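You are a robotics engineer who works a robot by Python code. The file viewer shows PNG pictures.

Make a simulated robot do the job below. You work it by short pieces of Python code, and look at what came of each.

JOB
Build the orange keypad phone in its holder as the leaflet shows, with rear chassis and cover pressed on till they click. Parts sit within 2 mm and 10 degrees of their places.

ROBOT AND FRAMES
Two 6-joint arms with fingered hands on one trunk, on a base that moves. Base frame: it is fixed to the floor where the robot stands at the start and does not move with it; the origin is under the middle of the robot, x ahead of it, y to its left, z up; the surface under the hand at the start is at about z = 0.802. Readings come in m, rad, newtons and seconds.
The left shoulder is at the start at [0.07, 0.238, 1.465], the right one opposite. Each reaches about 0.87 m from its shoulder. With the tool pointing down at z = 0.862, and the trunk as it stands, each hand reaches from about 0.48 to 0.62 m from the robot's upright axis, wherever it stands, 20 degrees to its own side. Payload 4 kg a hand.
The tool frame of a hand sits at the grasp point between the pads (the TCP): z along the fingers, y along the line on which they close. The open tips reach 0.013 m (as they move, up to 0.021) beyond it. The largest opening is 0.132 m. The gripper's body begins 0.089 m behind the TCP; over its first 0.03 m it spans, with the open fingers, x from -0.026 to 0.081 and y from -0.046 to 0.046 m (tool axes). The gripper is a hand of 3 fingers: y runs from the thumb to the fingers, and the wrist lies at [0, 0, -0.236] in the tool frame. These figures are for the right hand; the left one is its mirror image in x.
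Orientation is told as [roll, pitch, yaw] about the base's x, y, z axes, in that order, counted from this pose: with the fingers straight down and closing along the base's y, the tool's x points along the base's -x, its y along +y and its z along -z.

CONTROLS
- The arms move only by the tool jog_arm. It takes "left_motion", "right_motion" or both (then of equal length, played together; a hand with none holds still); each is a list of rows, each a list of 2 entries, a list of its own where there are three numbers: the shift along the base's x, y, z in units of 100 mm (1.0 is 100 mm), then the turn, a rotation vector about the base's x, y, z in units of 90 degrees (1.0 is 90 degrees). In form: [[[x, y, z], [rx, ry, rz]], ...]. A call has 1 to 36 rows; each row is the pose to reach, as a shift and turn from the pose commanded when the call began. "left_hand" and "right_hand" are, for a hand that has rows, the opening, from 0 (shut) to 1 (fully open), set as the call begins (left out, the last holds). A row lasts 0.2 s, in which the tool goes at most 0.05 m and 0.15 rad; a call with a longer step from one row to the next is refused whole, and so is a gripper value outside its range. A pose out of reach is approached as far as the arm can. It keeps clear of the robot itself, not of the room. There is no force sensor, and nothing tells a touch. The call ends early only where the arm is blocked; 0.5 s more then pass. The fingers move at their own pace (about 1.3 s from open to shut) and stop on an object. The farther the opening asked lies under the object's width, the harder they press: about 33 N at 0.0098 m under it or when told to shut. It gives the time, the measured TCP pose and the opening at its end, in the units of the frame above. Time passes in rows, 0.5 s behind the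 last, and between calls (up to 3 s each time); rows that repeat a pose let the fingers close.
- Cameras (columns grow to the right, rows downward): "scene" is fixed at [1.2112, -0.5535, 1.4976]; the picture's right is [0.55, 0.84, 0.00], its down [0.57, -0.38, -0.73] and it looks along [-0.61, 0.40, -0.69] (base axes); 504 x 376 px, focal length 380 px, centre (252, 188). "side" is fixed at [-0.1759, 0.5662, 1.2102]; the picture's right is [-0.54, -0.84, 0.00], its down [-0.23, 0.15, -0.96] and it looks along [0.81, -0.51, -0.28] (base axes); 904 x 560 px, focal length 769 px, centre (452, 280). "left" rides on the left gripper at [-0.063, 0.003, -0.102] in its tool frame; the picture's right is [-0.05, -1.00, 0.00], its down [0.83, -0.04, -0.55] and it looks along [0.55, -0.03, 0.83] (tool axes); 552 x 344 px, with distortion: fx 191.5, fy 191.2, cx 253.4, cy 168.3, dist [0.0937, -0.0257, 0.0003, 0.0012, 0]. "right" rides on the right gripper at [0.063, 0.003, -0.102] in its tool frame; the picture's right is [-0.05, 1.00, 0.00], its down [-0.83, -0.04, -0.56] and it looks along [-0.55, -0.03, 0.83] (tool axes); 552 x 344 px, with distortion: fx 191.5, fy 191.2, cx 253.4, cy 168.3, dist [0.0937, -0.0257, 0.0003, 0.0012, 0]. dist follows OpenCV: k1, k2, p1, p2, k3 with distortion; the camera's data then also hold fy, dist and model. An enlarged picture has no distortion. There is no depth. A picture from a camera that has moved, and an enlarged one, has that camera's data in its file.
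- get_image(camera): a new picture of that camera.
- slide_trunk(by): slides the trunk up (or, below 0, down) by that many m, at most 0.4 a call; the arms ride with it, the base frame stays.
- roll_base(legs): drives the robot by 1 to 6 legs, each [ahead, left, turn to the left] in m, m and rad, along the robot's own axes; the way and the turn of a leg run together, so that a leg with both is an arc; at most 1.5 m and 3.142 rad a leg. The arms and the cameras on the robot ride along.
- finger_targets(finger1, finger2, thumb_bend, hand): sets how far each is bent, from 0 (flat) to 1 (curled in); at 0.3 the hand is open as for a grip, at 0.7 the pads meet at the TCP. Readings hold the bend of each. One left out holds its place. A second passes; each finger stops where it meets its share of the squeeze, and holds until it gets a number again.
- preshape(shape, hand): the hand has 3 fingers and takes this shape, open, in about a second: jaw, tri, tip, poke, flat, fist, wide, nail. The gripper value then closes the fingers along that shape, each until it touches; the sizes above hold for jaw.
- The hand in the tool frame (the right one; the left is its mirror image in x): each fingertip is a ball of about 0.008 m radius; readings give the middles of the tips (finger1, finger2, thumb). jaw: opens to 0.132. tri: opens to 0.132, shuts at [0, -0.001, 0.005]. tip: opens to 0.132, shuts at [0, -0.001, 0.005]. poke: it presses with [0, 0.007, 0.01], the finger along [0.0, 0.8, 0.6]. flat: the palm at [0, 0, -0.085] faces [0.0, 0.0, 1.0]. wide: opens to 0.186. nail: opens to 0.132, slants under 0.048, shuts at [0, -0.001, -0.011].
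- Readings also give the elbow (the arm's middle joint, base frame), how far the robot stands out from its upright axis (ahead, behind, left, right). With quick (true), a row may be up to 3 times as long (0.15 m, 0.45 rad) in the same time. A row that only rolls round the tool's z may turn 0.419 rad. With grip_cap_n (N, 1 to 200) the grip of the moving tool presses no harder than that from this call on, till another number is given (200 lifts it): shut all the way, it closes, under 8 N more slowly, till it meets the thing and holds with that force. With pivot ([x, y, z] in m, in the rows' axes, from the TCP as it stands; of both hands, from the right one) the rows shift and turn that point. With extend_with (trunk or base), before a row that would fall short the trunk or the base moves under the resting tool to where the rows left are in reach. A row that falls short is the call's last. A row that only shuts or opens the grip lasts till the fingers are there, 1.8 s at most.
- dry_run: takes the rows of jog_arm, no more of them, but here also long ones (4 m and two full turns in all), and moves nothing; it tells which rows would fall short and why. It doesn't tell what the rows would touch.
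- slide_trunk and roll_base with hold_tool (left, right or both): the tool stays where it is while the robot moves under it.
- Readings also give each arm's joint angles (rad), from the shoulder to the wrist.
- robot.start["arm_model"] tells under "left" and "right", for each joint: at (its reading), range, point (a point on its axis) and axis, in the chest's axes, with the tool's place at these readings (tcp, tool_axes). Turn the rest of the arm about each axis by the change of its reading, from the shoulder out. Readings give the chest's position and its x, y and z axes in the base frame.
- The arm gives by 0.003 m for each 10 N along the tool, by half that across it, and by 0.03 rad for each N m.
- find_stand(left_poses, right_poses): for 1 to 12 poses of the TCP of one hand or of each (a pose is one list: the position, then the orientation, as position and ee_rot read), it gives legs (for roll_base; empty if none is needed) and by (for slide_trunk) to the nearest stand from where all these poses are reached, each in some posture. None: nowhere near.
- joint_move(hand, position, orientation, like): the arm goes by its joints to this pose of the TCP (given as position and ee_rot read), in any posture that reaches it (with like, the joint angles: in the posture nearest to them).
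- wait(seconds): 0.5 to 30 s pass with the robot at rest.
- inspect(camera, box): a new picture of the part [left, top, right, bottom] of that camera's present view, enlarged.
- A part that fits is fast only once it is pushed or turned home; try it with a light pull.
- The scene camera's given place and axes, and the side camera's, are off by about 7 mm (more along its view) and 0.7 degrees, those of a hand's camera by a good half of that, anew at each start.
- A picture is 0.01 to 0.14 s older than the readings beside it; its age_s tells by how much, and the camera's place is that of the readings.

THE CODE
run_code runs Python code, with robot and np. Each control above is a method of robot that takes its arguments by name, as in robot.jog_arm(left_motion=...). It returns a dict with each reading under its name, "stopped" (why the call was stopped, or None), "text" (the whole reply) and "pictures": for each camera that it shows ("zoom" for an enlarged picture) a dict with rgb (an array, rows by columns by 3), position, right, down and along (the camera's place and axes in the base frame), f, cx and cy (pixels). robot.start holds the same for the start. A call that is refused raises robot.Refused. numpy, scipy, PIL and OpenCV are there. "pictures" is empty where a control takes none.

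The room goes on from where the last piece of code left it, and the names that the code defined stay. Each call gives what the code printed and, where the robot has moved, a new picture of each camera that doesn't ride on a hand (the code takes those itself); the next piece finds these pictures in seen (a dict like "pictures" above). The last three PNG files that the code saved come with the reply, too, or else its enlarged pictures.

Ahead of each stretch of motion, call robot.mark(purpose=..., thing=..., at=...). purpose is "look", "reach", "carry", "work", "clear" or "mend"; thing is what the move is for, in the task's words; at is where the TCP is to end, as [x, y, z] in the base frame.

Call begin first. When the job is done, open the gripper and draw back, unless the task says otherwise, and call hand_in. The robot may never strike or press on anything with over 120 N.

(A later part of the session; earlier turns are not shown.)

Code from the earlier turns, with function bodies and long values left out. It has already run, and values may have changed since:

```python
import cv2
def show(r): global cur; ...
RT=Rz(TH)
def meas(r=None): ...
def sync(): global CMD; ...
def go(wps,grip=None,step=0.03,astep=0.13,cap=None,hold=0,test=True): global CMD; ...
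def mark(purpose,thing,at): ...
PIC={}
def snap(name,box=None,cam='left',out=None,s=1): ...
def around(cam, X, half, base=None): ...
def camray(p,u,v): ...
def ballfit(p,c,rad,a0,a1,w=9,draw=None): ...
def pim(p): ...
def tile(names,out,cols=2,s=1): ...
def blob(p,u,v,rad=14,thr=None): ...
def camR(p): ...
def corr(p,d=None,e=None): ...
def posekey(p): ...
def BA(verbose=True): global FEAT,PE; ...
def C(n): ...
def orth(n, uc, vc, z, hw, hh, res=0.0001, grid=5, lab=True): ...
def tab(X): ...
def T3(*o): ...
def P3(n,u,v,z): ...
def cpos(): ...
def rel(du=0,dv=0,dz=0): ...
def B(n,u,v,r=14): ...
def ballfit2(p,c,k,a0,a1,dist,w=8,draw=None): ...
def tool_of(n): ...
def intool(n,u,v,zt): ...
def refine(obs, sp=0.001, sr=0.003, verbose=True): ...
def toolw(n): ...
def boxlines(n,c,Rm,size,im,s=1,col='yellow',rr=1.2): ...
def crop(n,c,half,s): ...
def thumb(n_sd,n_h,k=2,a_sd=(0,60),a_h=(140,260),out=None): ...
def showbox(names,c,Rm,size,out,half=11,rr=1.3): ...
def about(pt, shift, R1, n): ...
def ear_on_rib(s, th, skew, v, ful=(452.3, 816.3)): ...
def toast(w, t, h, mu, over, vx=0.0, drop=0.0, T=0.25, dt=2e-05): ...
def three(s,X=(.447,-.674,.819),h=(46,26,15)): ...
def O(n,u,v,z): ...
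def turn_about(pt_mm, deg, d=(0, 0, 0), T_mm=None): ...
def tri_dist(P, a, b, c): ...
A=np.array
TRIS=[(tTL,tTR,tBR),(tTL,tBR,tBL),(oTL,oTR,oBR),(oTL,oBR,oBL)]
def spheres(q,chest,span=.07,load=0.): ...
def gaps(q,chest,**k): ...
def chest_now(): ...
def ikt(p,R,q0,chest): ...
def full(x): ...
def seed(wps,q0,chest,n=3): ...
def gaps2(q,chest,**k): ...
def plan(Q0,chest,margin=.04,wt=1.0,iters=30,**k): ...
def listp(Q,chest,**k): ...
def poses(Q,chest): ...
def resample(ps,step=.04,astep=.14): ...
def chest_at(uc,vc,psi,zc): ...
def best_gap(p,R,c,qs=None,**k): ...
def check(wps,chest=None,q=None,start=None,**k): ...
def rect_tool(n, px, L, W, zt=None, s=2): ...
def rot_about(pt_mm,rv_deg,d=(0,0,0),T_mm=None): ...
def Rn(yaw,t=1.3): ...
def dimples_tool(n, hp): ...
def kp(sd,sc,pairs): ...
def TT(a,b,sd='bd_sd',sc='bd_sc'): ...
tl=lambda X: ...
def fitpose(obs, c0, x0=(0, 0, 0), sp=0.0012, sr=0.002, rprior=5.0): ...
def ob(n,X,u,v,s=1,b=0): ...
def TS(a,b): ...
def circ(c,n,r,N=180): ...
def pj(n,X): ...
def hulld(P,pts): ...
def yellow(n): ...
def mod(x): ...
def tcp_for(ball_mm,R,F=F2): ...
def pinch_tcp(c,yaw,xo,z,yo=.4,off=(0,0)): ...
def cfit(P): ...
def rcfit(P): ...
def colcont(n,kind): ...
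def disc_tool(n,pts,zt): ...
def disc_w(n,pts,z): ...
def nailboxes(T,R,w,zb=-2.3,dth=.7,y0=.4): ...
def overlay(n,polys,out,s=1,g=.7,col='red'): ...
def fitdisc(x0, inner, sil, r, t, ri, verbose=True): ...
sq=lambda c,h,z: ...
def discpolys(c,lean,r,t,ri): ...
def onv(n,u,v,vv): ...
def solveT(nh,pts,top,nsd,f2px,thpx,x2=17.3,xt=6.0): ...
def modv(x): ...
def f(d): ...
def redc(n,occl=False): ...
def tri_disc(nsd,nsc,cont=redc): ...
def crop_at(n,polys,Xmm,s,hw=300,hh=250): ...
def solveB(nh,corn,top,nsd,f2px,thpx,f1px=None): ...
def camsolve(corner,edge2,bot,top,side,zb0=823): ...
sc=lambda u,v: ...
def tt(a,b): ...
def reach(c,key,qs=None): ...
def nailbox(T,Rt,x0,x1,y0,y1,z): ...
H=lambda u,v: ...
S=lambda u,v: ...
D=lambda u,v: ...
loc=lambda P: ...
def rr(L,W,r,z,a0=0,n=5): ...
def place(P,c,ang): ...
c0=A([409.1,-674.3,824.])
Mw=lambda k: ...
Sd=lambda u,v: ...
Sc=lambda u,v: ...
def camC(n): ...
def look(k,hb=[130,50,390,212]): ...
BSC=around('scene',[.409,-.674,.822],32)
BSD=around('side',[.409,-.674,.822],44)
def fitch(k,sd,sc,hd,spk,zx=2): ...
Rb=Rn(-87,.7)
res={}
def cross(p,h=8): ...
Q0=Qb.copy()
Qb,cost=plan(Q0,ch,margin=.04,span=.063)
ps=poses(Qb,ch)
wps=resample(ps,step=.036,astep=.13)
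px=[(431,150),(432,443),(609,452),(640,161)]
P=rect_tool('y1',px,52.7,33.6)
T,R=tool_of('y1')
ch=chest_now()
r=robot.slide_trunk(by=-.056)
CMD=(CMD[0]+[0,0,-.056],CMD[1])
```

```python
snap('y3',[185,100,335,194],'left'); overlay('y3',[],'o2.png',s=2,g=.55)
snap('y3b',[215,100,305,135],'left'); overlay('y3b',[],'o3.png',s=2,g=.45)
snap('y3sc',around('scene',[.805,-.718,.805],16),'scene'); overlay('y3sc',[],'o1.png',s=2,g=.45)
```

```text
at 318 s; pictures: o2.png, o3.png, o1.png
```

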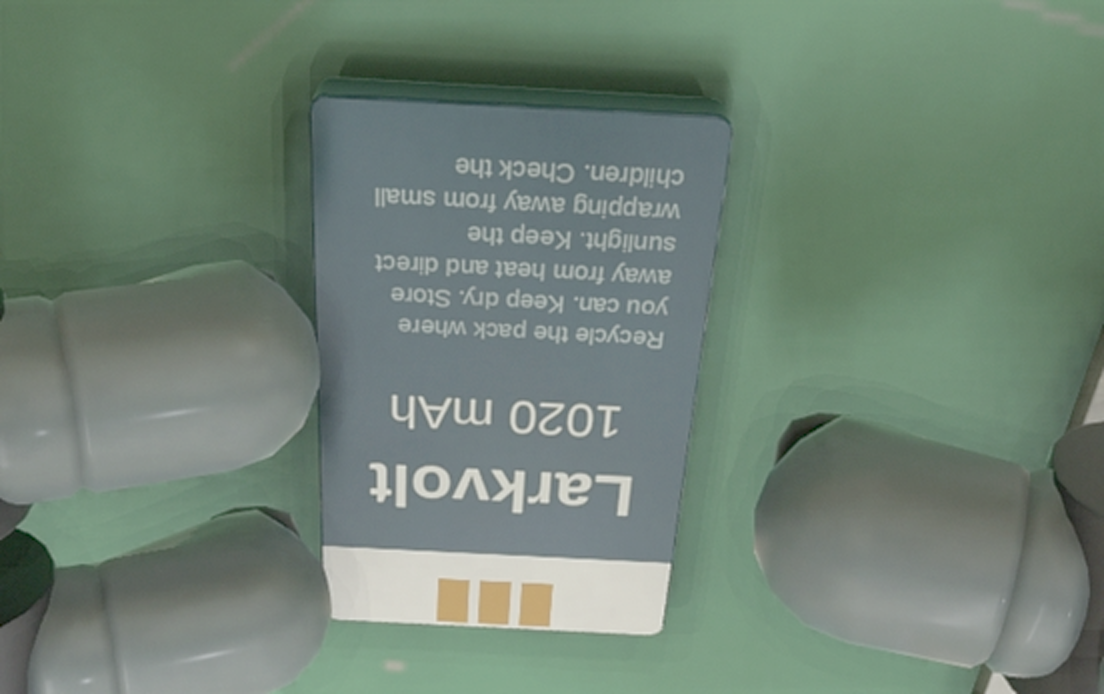

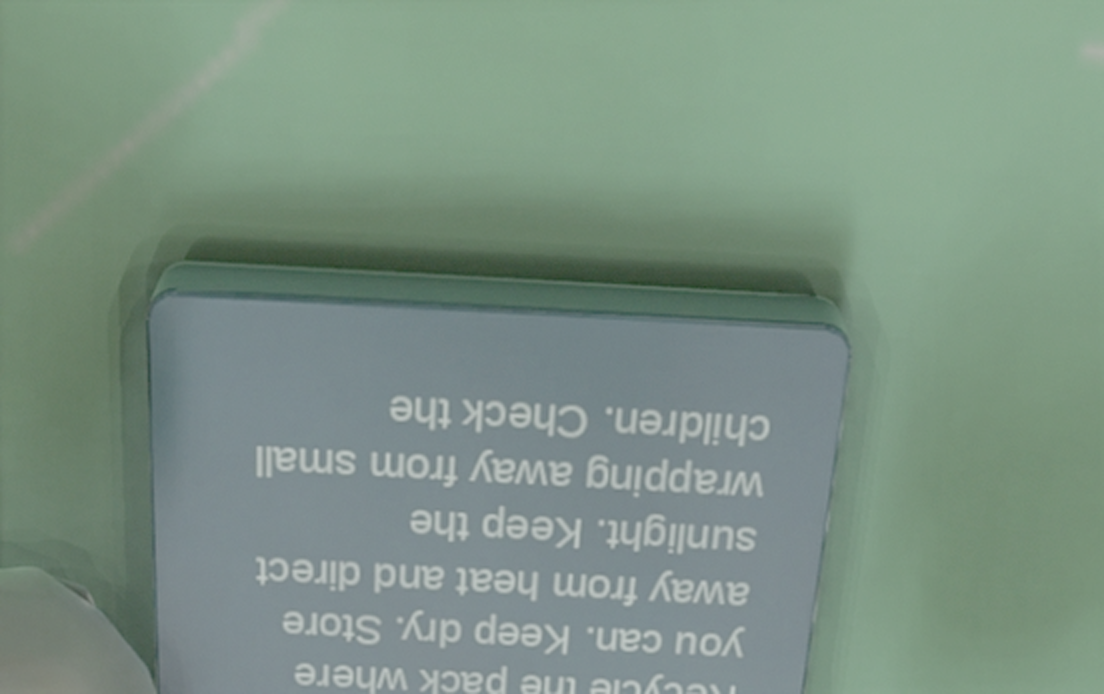

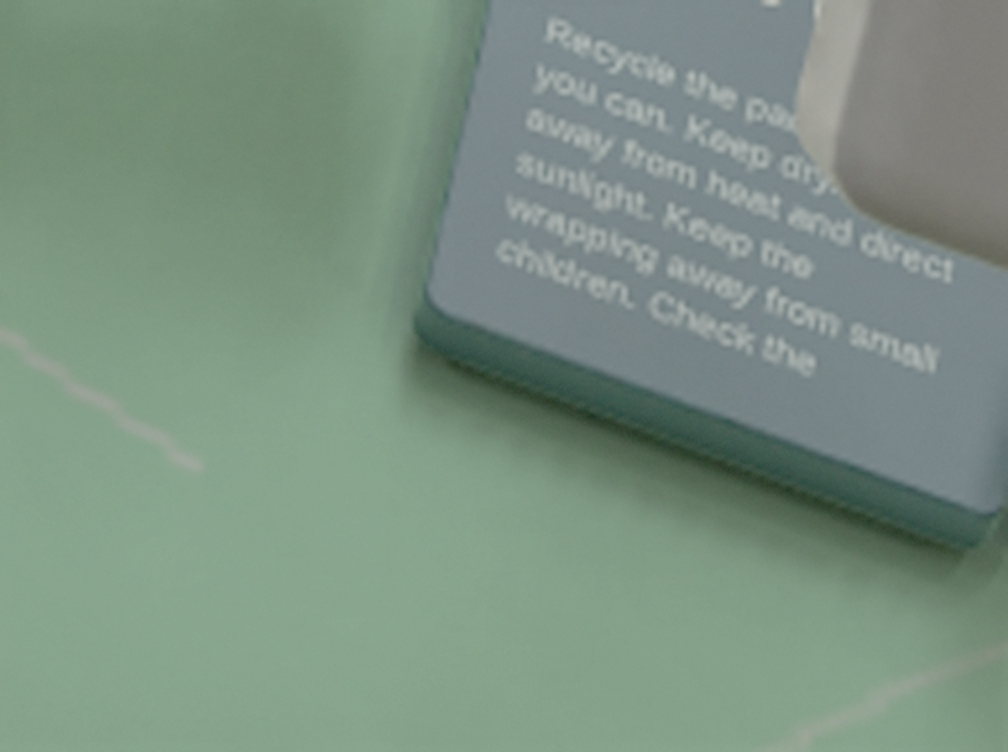

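```python
px=[(311,96),(325.5,619),(661,635),(734,116)]
P=rect_tool('y3',px,52.7,33.6); print(P.round(2))
Bt=A([P3('b_sc',u/2,v/2,.8072) for u,v in [(732,667),(822,183),(480,65),(376,538)]])
refine([('y3',Bt[i],px[i][0]/2,px[i][1]/2) for i in range(4)])
T,R=tool_of('y3'); Tt=RT.T@T*1000+RT.T@PE[posekey(PIC['y3'])][:3]*1000; print('tool',Tt,cpos()*1000)
for dz in (0,4,4.5,5,5.5): print(dz,intool('y3b',500/2,(307 if dz==0 else 276)/2,P[0,2]+dz).round(2))
print('band',intool('y3',322/2,545/2,P[0,2]).round(2),intool('y3',670/2,563/2,P[0,2]).round(2))
```

```text
centre [-1.07  2.96  6.43] size 52.68 33.49 len axis -89.91 wid axis -179.74
[[-27.4   19.68   6.43]
 [ 25.1   19.73   6.43]
 [ 25.43 -13.74   6.43]
 [-27.42 -13.84   6.43]]
pose fix [-0.39  1.31  0.59] [ 0.01 -0.04  0.06] res [ 0.3  0.6 -0.5  0.4  0.4 -0.4 -0.1 -0.4]
tool [ 804.175  -693.9058  814.0962] [ 804.5 -694.   812. ]
0 [-27.51   3.02   6.43]
4 [-27.74   3.02  10.43]
4.5 [-27.58   3.01  10.93]
5 [-27.43   3.    11.43]
5.5 [-27.27   2.98  11.93]
band [16.09 19.86  6.43] [ 16.52 -13.65   6.43]
at 318 s; pictures: none, as the robot has not moved
```

```python
go([(rel(3.0,-.7,-5),None),(rel(3.0,-.7,-12.2),None)],step=.008,hold=1)
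snap('y4',[185,100,335,194],'left'); overlay('y4',[],'o2.png',s=2,g=.55)
snap('y4sc',around('scene',[.800,-.695,.808],26),'scene'); overlay('y4sc',[],'o1.png',s=2,g=.55)
```

```text
t 318.7 stopped None | base uv [ 0.1432 -0.48  ] psi -89.79 chest [ 0.146  -0.4832  1.3861]
 L uv [ 0.8062 -0.6954  0.8003] rpy [  0.6875  -0.1146 -87.0363] w 0.0343 q [-0.555, 1.089, 0.0, 1.162, 1.356, -0.867, 1.154]
 tips [[-0.0121, 0.0259, -0.0107], [0.0115, 0.0252, -0.01], [0.0008, -0.0257, -0.012]] [0.64, 0.64, 0.48] nail
 cmd-meas mm [ 1.33    0.7161 -0.5   ] rows 3
at 319 s; pictures: scene, side, o2.png, o1.png
```

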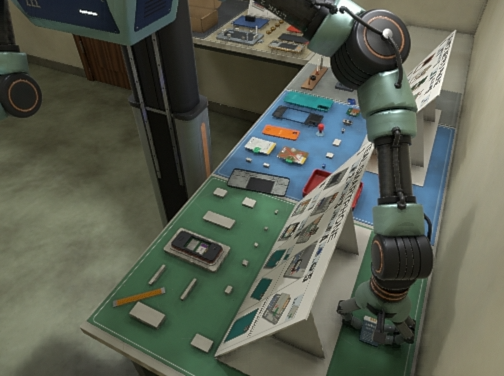

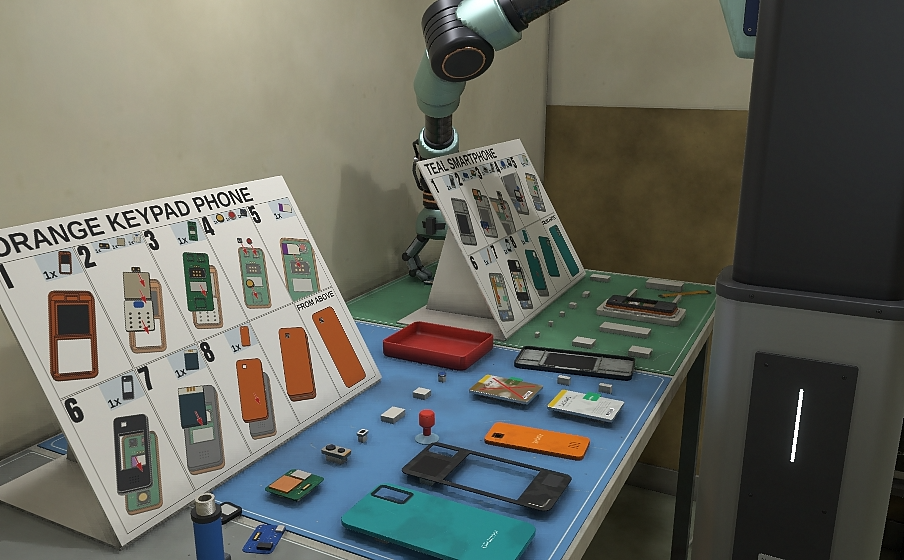

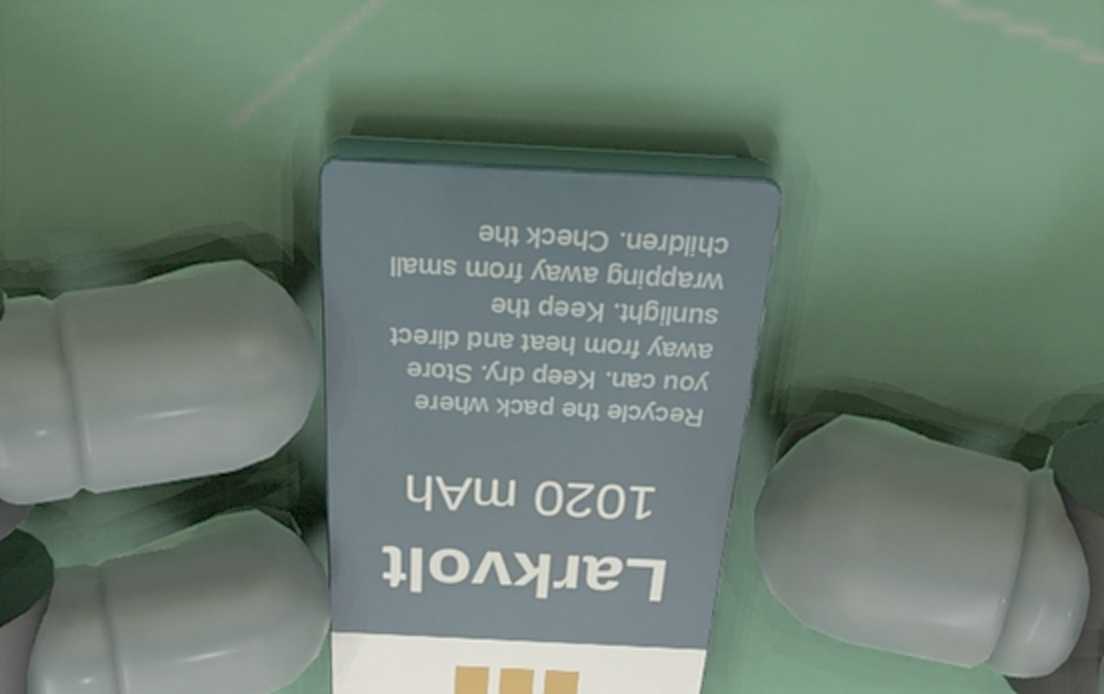

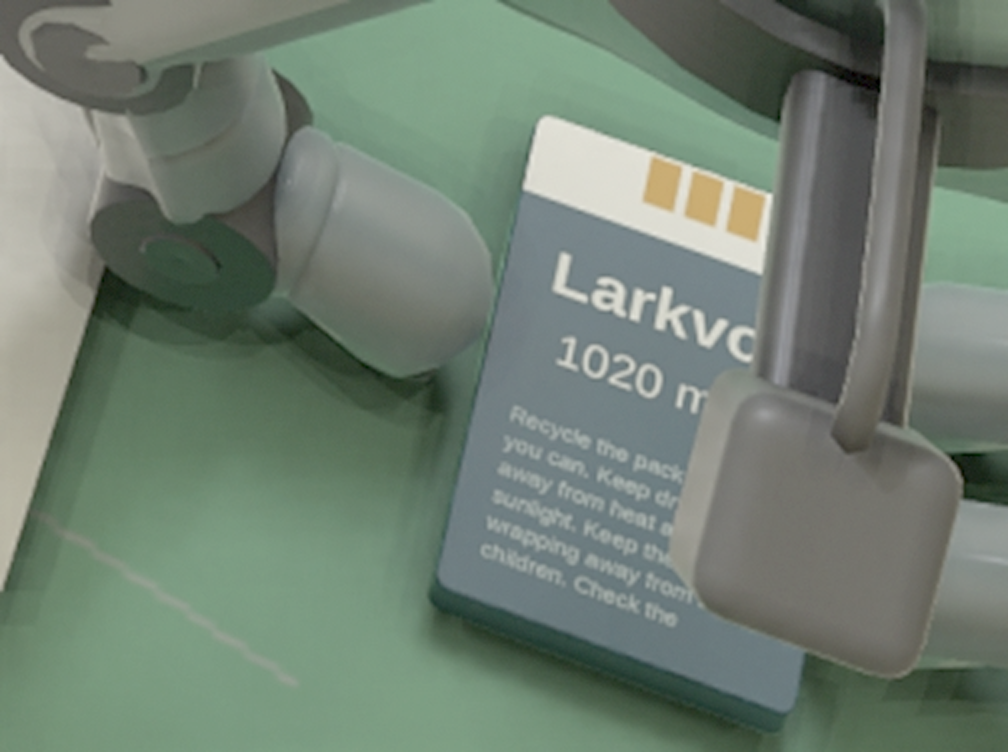

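```python
P=rect_tool('y4',[(319,157),(331,631),(707,651),(782,180)],43.73,33.5); print(P.round(2))
if -6.3<P[0,2]<-4.9:
    go([(rel(0,0,0),None)],grip=.19,cap=5,hold=3)
    snap('y5',[185,100,335,194],'left'); overlay('y5',[],'o1.png',s=2,g=.55)
    mark('carry','battery',[.412,-.674,.822])
    go([(rel(0,0,5),None),(rel(0,0,12),None)],step=.008,hold=0)
    snap('y6',[185,100,335,194],'left'); overlay('y6',[],'o2.png',s=2,g=.55)
    snap('y6sc',around('scene',[.800,-.695,.818],26),'scene'); overlay('y6sc',[],'o3.png',s=2,g=.55)
```

```text
centre [-5.07  0.91 -5.93] size 43.83 33.52 len axis -90.04 wid axis -179.43
[[-27.02  17.65  -5.93]
 [ 16.56  17.69  -5.93]
 [ 17.14 -15.91  -5.93]
 [-26.94 -15.8   -5.93]]
t 319.8 stopped None | base uv [ 0.1432 -0.48  ] psi -89.79 chest [ 0.1455 -0.483   1.3861]
 L uv [ 0.8077 -0.6958  0.8002] rpy [  0.7448  -0.1146 -86.9218] w 0.0293 q [-0.559, 1.093, 0.0, 1.166, 1.358, -0.866, 1.157]
 tips [[-0.012, 0.0223, -0.0108], [0.0126, 0.0226, -0.0115], [-0.0009, -0.0231, -0.0128]] [0.66, 0.67, 0.5] nail
 cmd-meas mm [-0.1647  1.1354 -0.4   ] rows 4
t 320.6 stopped None | base uv [ 0.1432 -0.48  ] psi -89.79 chest [ 0.1457 -0.4833  1.386 ]
 L uv [ 0.8081 -0.6951  0.813 ] rpy [  0.7448  -0.1146 -86.9218] w 0.0277 q [-0.62, 1.147, 0.0, 1.208, 1.41, -0.838, 1.185]
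 tips [[-0.012, 0.0223, -0.0108], [0.0126, 0.0226, -0.0115], [0.0, -0.0227, -0.0123]] [0.67, 0.67, 0.51] nail
 cmd-meas mm [-0.5719  0.4468 -1.2   ] rows 2
at 321 s; pictures: scene, side, o1.png, o2.png, o3.png
```

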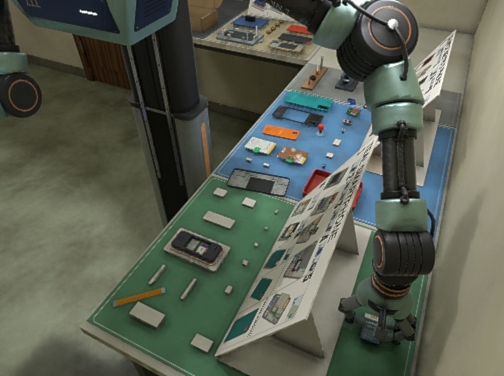

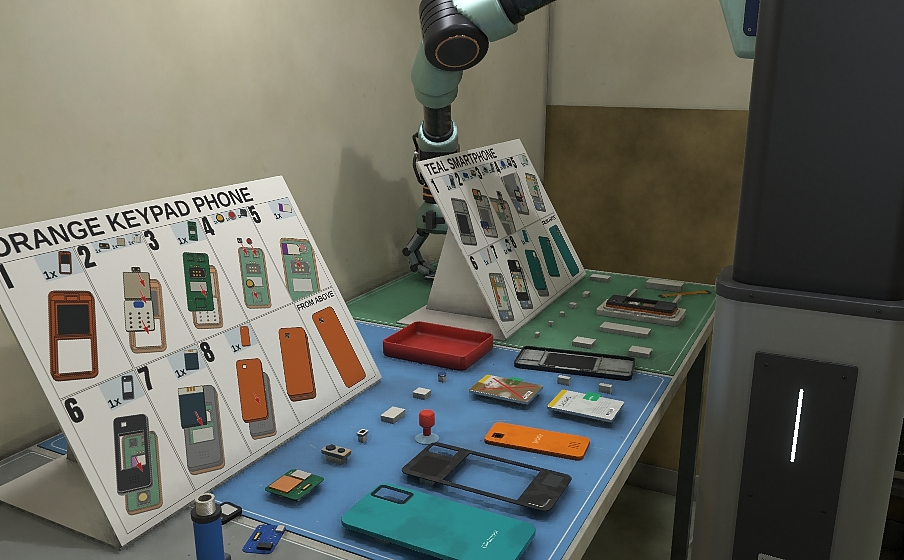

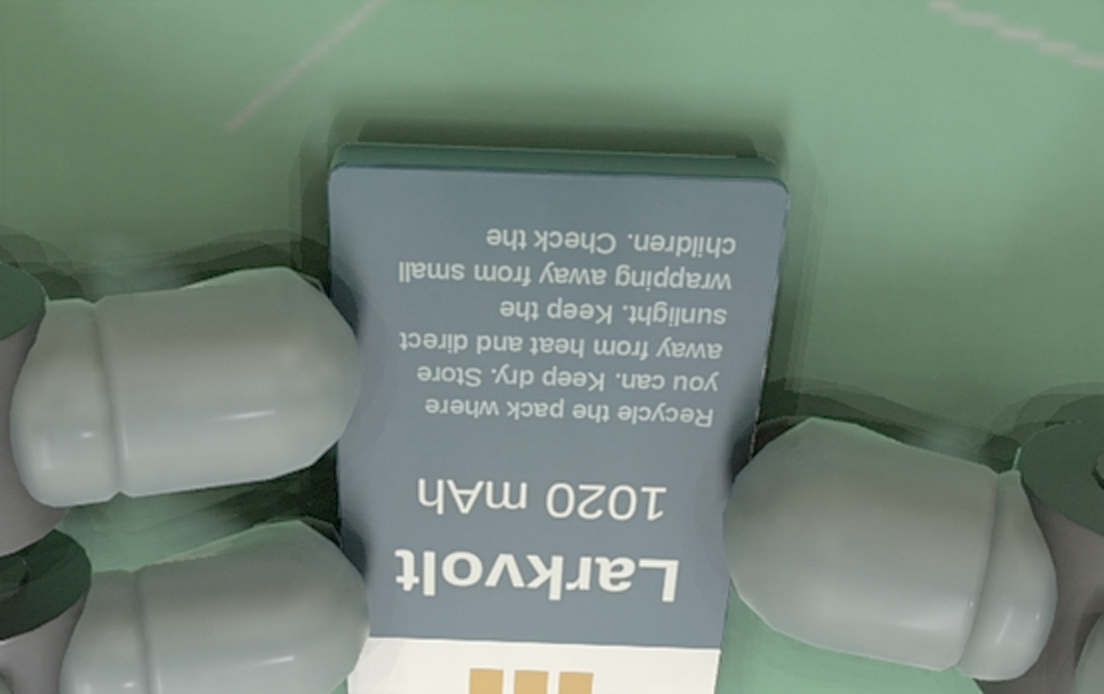

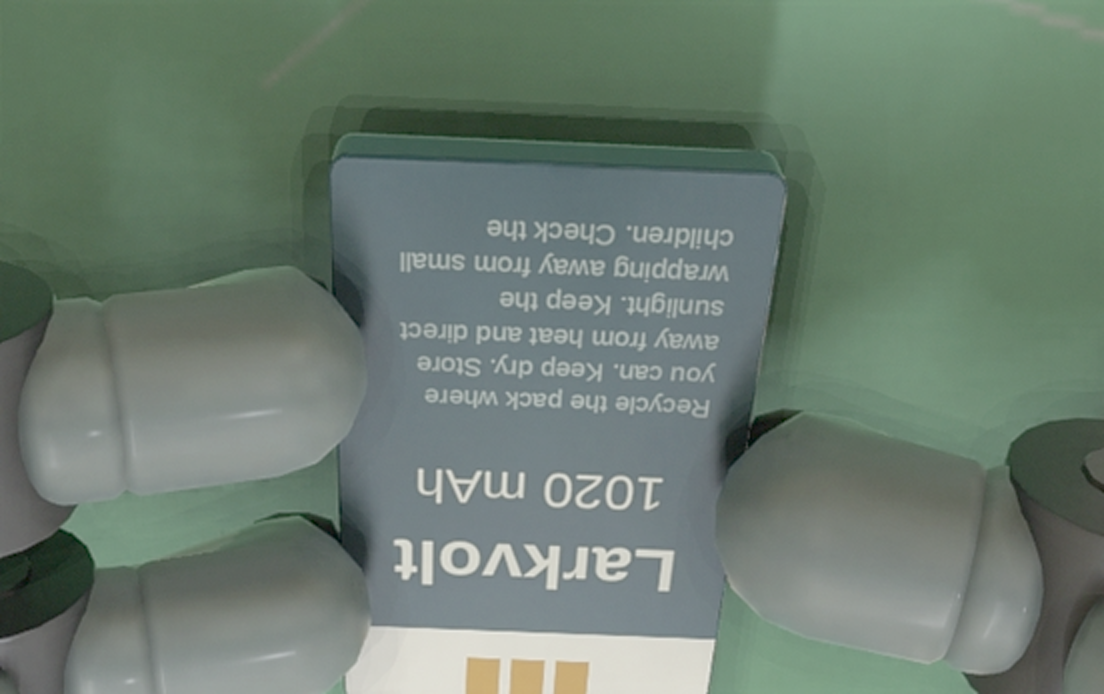

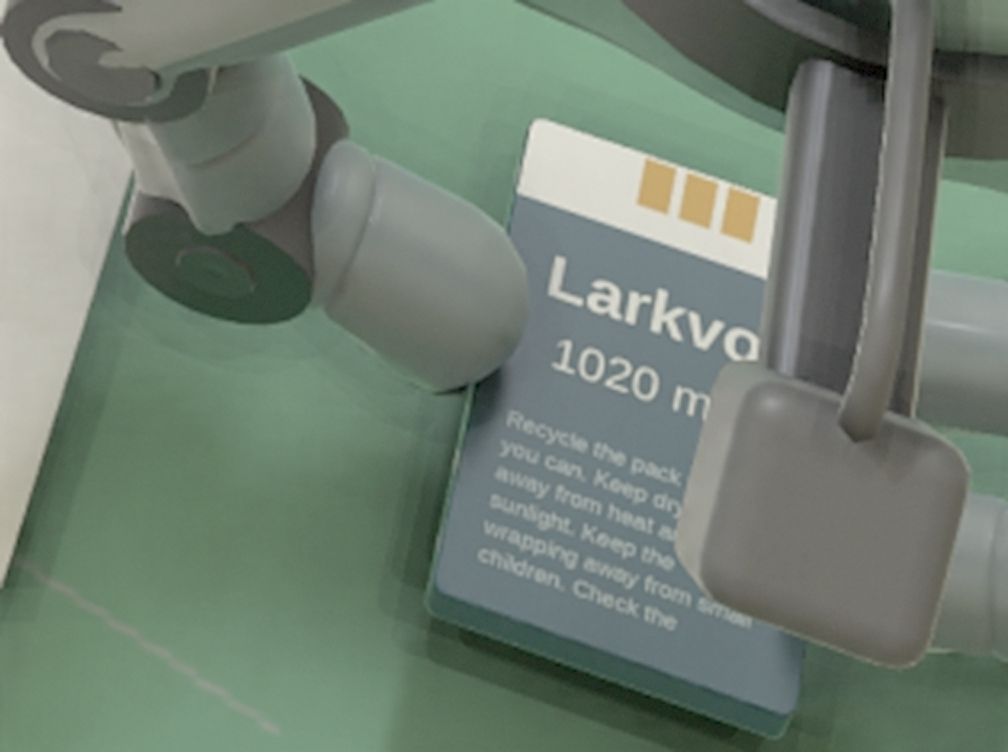

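```python
P=rect_tool('y6',[(330,154),(344,624),(717,640),(789,175)],43.73,33.5)
r=robot.slide_trunk(by=.09); show(r); CMD=(CMD[0]+[0,0,.09],CMD[1])
snap('y7',[185,100,335,194],'left'); overlay('y7',[],'o1.png',s=2,g=.55)
a=PIC['y6']['rgb'].astype(np.float32).mean(2); b=PIC['y7']['rgb'].astype(np.float32).mean(2)
def shift(n1,n2,box):
    a=PIC[n1]['rgb'].astype(np.float32).mean(2)[box[1]:box[3],box[0]:box[2]]; b=PIC[n2]['rgb'].astype(np.float32).mean(2)[box[1]:box[3],box[0]:box[2]]
    w=cv2.createHanningWindow(a.shape[::-1],cv2.CV_32F); return np.round(cv2.phaseCorrelate(a-a.mean(),b-b.mean(),w)[0],2)
print('text shift px',shift('y6','y7',[190,100,350,310]),'earlier',shift('y5','y6',[190,100,350,310]))
```

```text
centre [-4.93  0.05 -4.49] size 43.71 33.61 len axis -90.48 wid axis -179.93
t 322.2 stopped None | base uv [ 0.1432 -0.48  ] psi -89.79 chest [ 0.1475 -0.4819  1.4768]
 L uv [ 0.8061 -0.6954  0.9019] rpy [  0.7448  -0.1146 -86.9218] w 0.0277 q [-0.62, 1.145, 0.0, 1.206, 1.41, -0.838, 1.183]
 tips [[-0.012, 0.0223, -0.0108], [0.0126, 0.0226, -0.0115], [0.0, -0.0227, -0.0123]] [0.67, 0.67, 0.51] nail
text shift px [-0.01 -0.02] earlier [-1.19 -5.24]
at 322 s; pictures: scene, side, o1.png
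```

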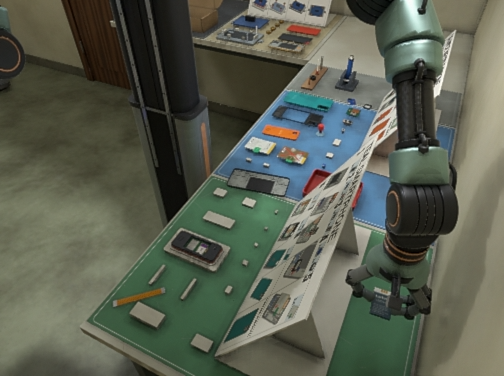

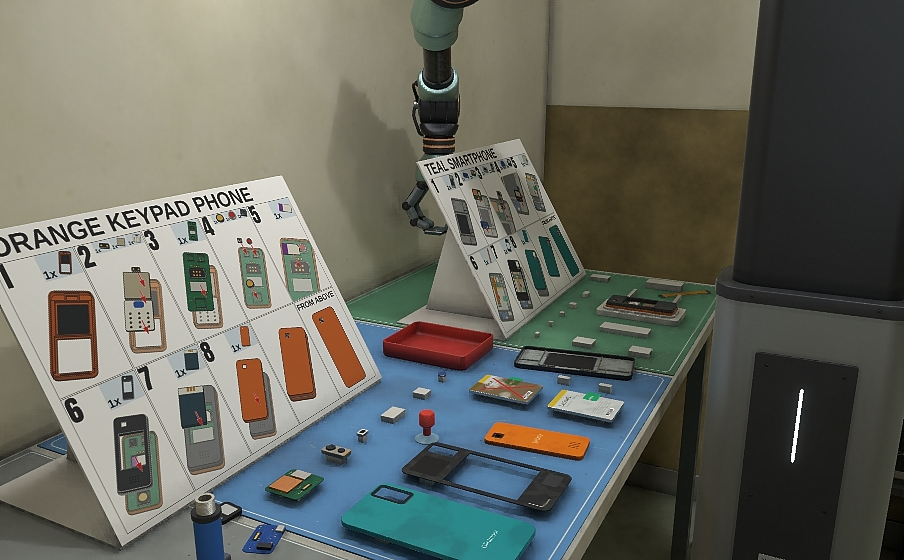

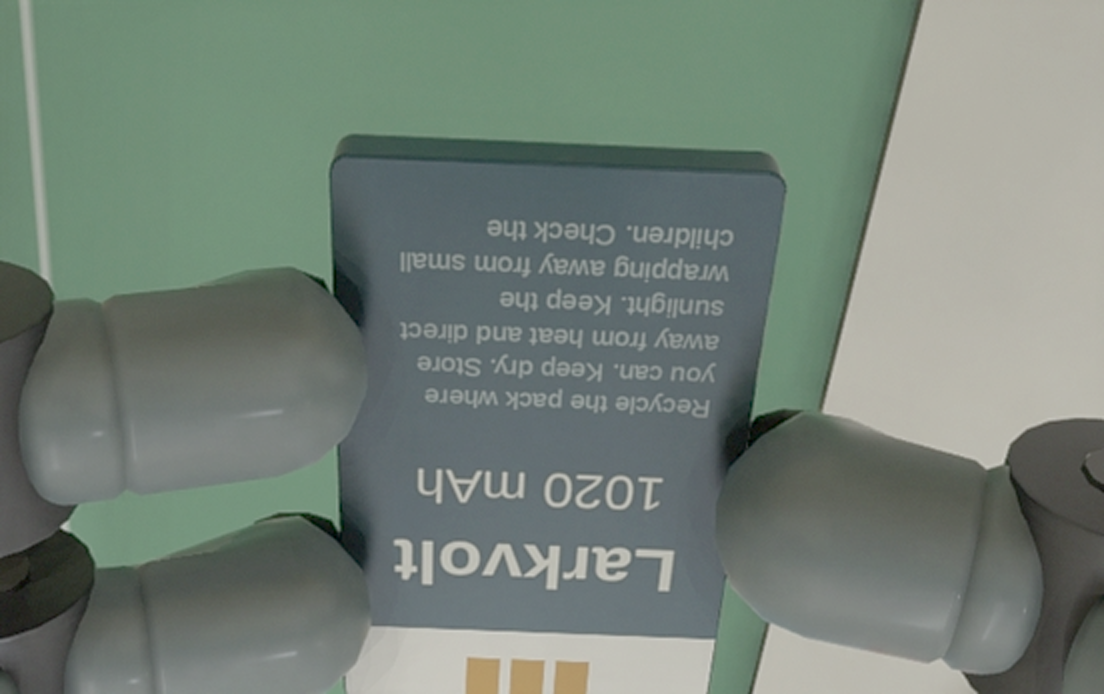

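```python
snap('z0sc',BSC,'scene'); snap('z0sd',BSD,'side')
overlay('z0sc',[],None,s=2.5,g=.55).save('o1.png'); overlay('z0sd',[],None,s=1.8,g=.55).crop((0,200,1627,900)).save('o2.png')
ch=chest_now(); q=A(cur['left_joint angles']); print('fk check',gaps2(q,ch)[1],cpos())
Rh=Rn(-180.5,.7)
qe,e=ikt(A([.411,-.674,.87]),Rh,A([-.6,.12,0,1.85,.1,-1.3,0.03]),ch)
Qt=res[1.475][::-1][:11].copy(); Qt[0]=q
Q0=np.vstack([Qt]+[Qt[-1]+(qe-Qt[-1])*t for t in np.linspace(0,1,9)[1:]])
Qc,cost=plan(Q0,ch,margin=.04,span=.06); listp(Qc,ch,span=.06)
```

```text
fk check [ 0.8085 -0.6915  0.9028] [ 0.8075 -0.6947  0.9018]
[ 0.808 -0.691  0.903] tilt [ 1. -0.] yaw -87 q [-0.62  1.14  1.21  1.41 -0.84  1.18] leaf 0.047(22) wall 0.014 low 0.079
[ 0.806 -0.711  0.933] tilt [1. 5.] yaw -101 q [-0.55  1.2   1.25  1.36 -1.01  1.03] leaf 0.045(23) wall 0.015 low 0.109
[ 0.809 -0.729  0.966] tilt [2. 9.] yaw -113 q [-0.48  1.24  1.28  1.31 -1.16  0.88] leaf 0.038(25) wall 0.015 low 0.140
[ 0.813 -0.745  1.   ] tilt [ 4. 13.] yaw -123 q [-0.41  1.27  1.31  1.25 -1.3   0.75] leaf 0.033(25) wall 0.016 low 0.173
[ 0.811 -0.758  1.033] tilt [ 6. 16.] yaw -133 q [-0.34  1.29  1.36  1.2  -1.43  0.63] leaf 0.035(40) wall 0.024 low 0.204
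[ 0.799 -0.77   1.061] tilt [ 9. 18.] yaw -142 q [-0.28  1.3   1.44  1.14 -1.56  0.55] leaf 0.047(40) wall 0.044 low 0.230
[ 0.781 -0.779  1.084] tilt [12. 19.] yaw -150 q [-0.24  1.3   1.54  1.09 -1.66  0.48] leaf 0.051(43) wall 0.071 low 0.252
[ 0.758 -0.786  1.102] tilt [15. 20.] yaw -158 q [-0.22  1.29  1.66  1.04 -1.75  0.42] leaf 0.039(31) wall 0.103 low 0.269
[ 0.731 -0.789  1.11 ] tilt [18. 19.] yaw -166 q [-0.21  1.27  1.77  0.99 -1.82  0.37] leaf 0.033(31) wall 0.140 low 0.276
[ 0.701 -0.789  1.107] tilt [19. 17.] yaw -173 q [-0.22  1.22  1.88  0.93 -1.86  0.33] leaf 0.037(31) wall 0.153 low 0.273
[ 0.67  -0.785  1.092] tilt [19. 15.] yaw -180 q [-0.25  1.15  1.97  0.86 -1.87  0.29] leaf 0.039(37) wall 0.162 low 0.259
[ 0.639 -0.777  1.07 ] tilt [18. 13.] yaw -185 q [-0.29  1.06  2.04  0.78 -1.86  0.25] leaf 0.055(37) wall 0.174 low 0.238
[ 0.607 -0.768  1.044] tilt [16. 11.] yaw -188 q [-0.34  0.96  2.08  0.7  -1.83  0.22] leaf 0.071(37) wall 0.192 low 0.213
[ 0.574 -0.756  1.015] tilt [13.  9.] yaw -190 q [-0.4   0.84  2.11  0.61 -1.78  0.19] leaf 0.084(37) wall 0.215 low 0.185
[ 0.542 -0.742  0.985] tilt [9. 7.] yaw -190 q [-0.46  0.71  2.12  0.51 -1.72  0.16] leaf 0.097(37) wall 0.245 low 0.157
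[ 0.509 -0.727  0.954] tilt [6. 4.] yaw -189 q [-0.52  0.58  2.12  0.41 -1.64  0.13] leaf 0.109(37) wall 0.280 low 0.128
[ 0.477 -0.711  0.925] tilt [3. 3.] yaw -186 q [-0.57  0.43  2.1   0.31 -1.54  0.1 ] leaf 0.122(37) wall 0.322 low 0.100
[ 0.444 -0.693  0.897] tilt [1. 1.] yaw -183 q [-0.63  0.28  2.06  0.2  -1.44  0.07] leaf 0.134(37) wall 0.368 low 0.073
[ 0.411 -0.674  0.87 ] tilt [-0. -1.] yaw -180 q [-0.68  0.12  2.01  0.1  -1.32  0.04] leaf 0.148(37) wall 0.416 low 0.047
at 322 s; pictures: o1.png, o2.png
```

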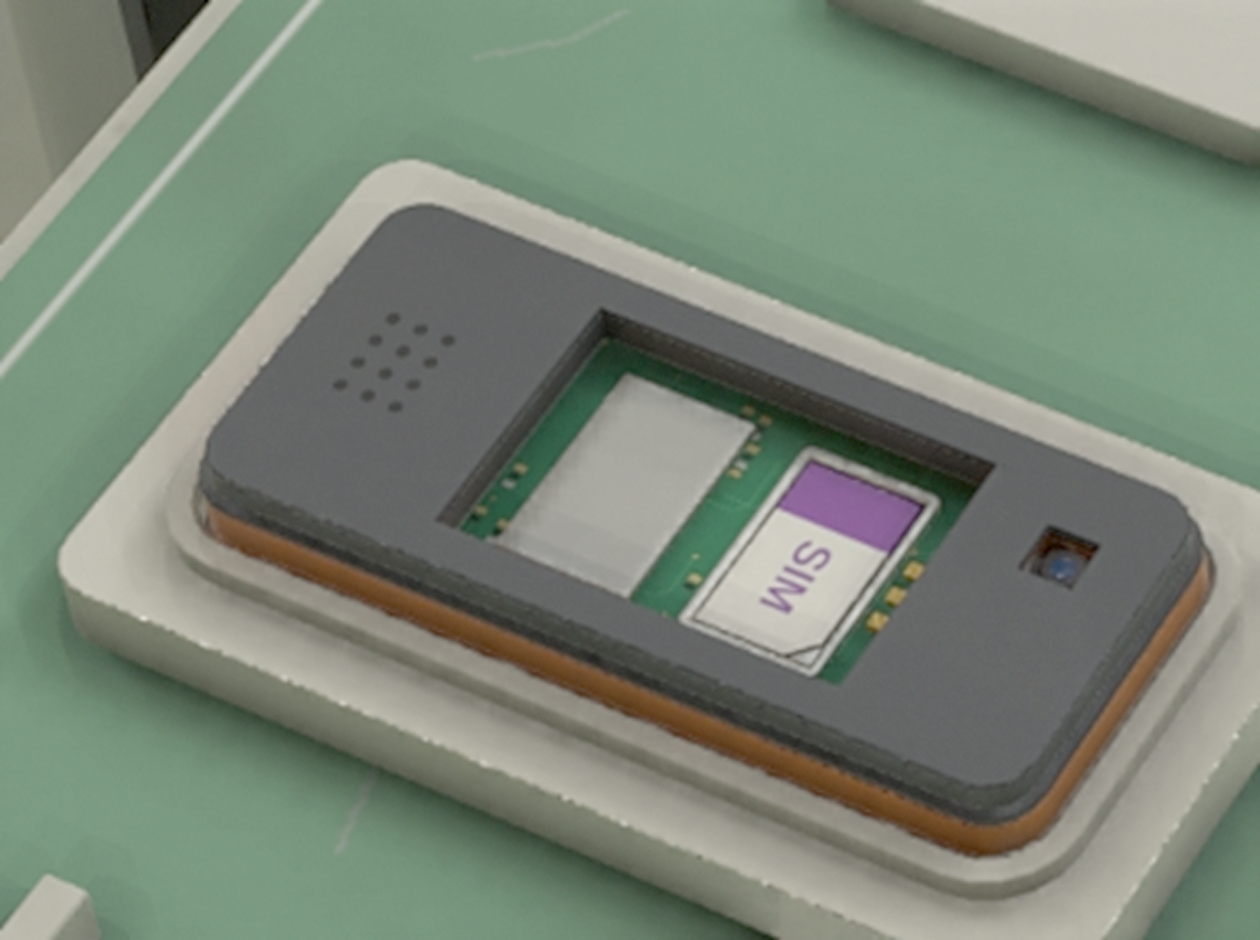

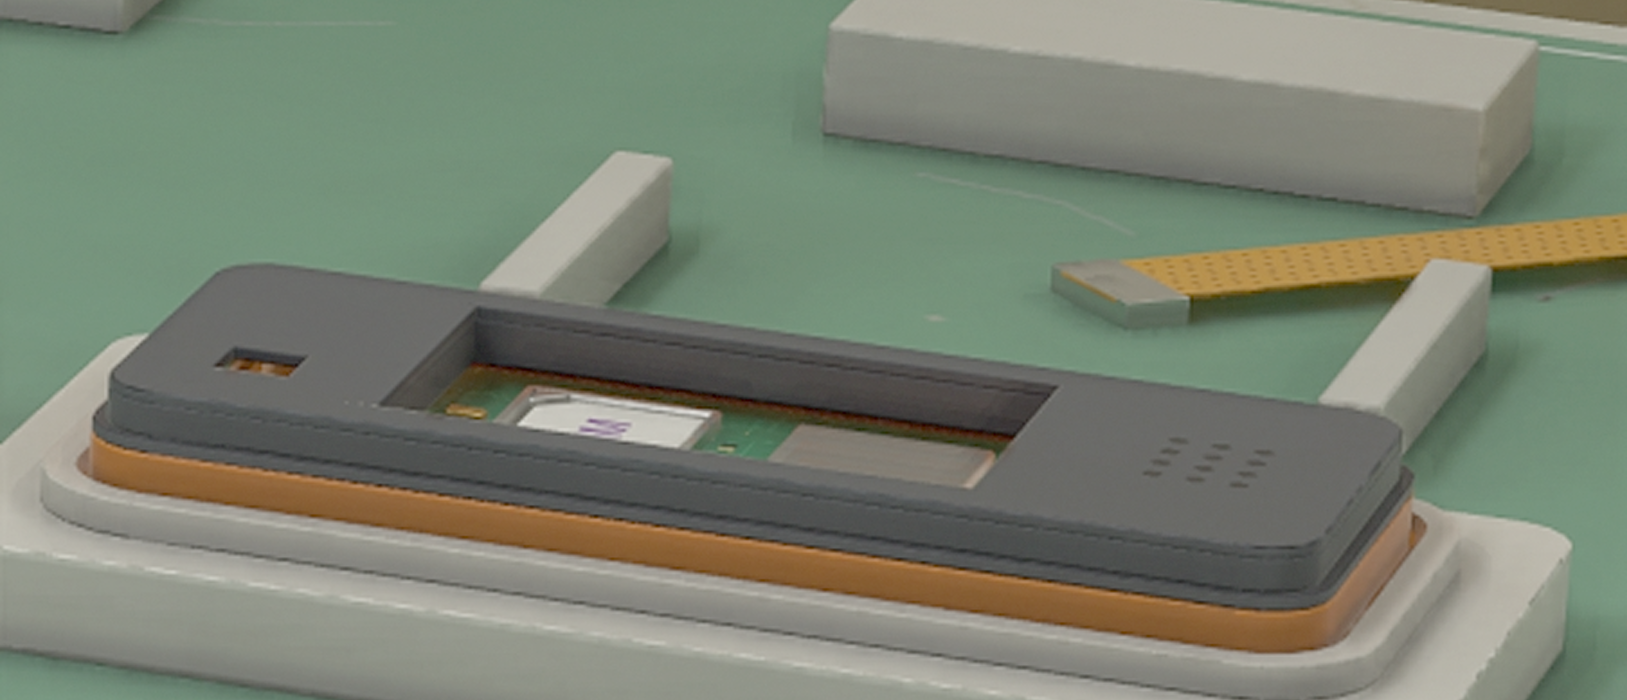

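```python
Fw=fitch('z0',dict(pp=(379,406),pm=(476,308),mm=(1058,385),mp=(973,489)),dict(pp=(997,464),pm=(839,685),mm=(435,520),mp=(602,308)),{},None,0)
wc2=Fw(c0+[3,0,0]); print('window centre',wc2)
# battery centre in the tool: x -0.45, y 0.1 ; axis -0.3 deg
e=A([wc2[0]+.45-.3,wc2[1]+.1+.3])/1000
Rh=Rn(-179.7,.7)
ps=poses(Qc,ch); ps[0]=(cpos(),CMD[1]); ps[-1]=(A([*e,.868]),Rh)
worst=9
for p,R in ps:
    Pq=A([p+RT.T@R@A([x,y,0.001]) for x in(-.027,0,.027) for y in(-.017,.017)]); worst=min(worst,np.min([tri_dist(Pq,*t) for t in TRIS]))
print('battery gap',worst)
wps=resample(ps,step=.032,astep=.12)+[(A([*e,.845]),Rh),(A([*e,.829]),Rh)]
check(wps,chest=ch,span=.06)
mark('carry','battery',[*e,.822])
r=go(wps,step=.05,astep=.149,hold=1)
look('z1',[150,70,370,207])
```

```text
centre [ 408.75 -673.33  824.34] rot deg [-0.16 -0.02  0.08] res 1.1 0.46
lip bottoms [array([ 458.7, -651.6,  817.6]), array([ 358.7, -651.7,  817.6]), array([ 458.8, -695. ,  817.7]), array([ 358.8, -695.1,  817.7])]
window centre [ 411.7538 -673.3293  824.3441]
battery gap 0.02962690268000399
leaf 0.030 (array([ 0.731, -0.788,  1.107]), np.int64(31)) wall 0.014 (array([ 0.807, -0.716,  0.943]), np.int64(34)) end q [-0.63  0.1   0.    1.85  0.09 -1.21  0.03]
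t 329.0 stopped None | base uv [ 0.1432 -0.48  ] psi -89.79 chest [ 0.1438 -0.4831  1.4751]
 L uv [ 0.4114 -0.6735  0.8306] rpy [   0.7448   -0.2292 -179.7982] w 0.027 q [-0.641, 0.115, 0.0, 1.861, 0.101, -1.203, 0.035]
 tips [[-0.012, 0.0223, -0.0108], [0.0123, 0.0228, -0.0107], [0.0, -0.0227, -0.0123]] [0.67, 0.66, 0.51] nail
 cmd-meas mm [ 0.4646  0.6054 -1.6   ] rows 29
at 329 s; pictures: scene, side, z1.png, o1.png, o2.png
```

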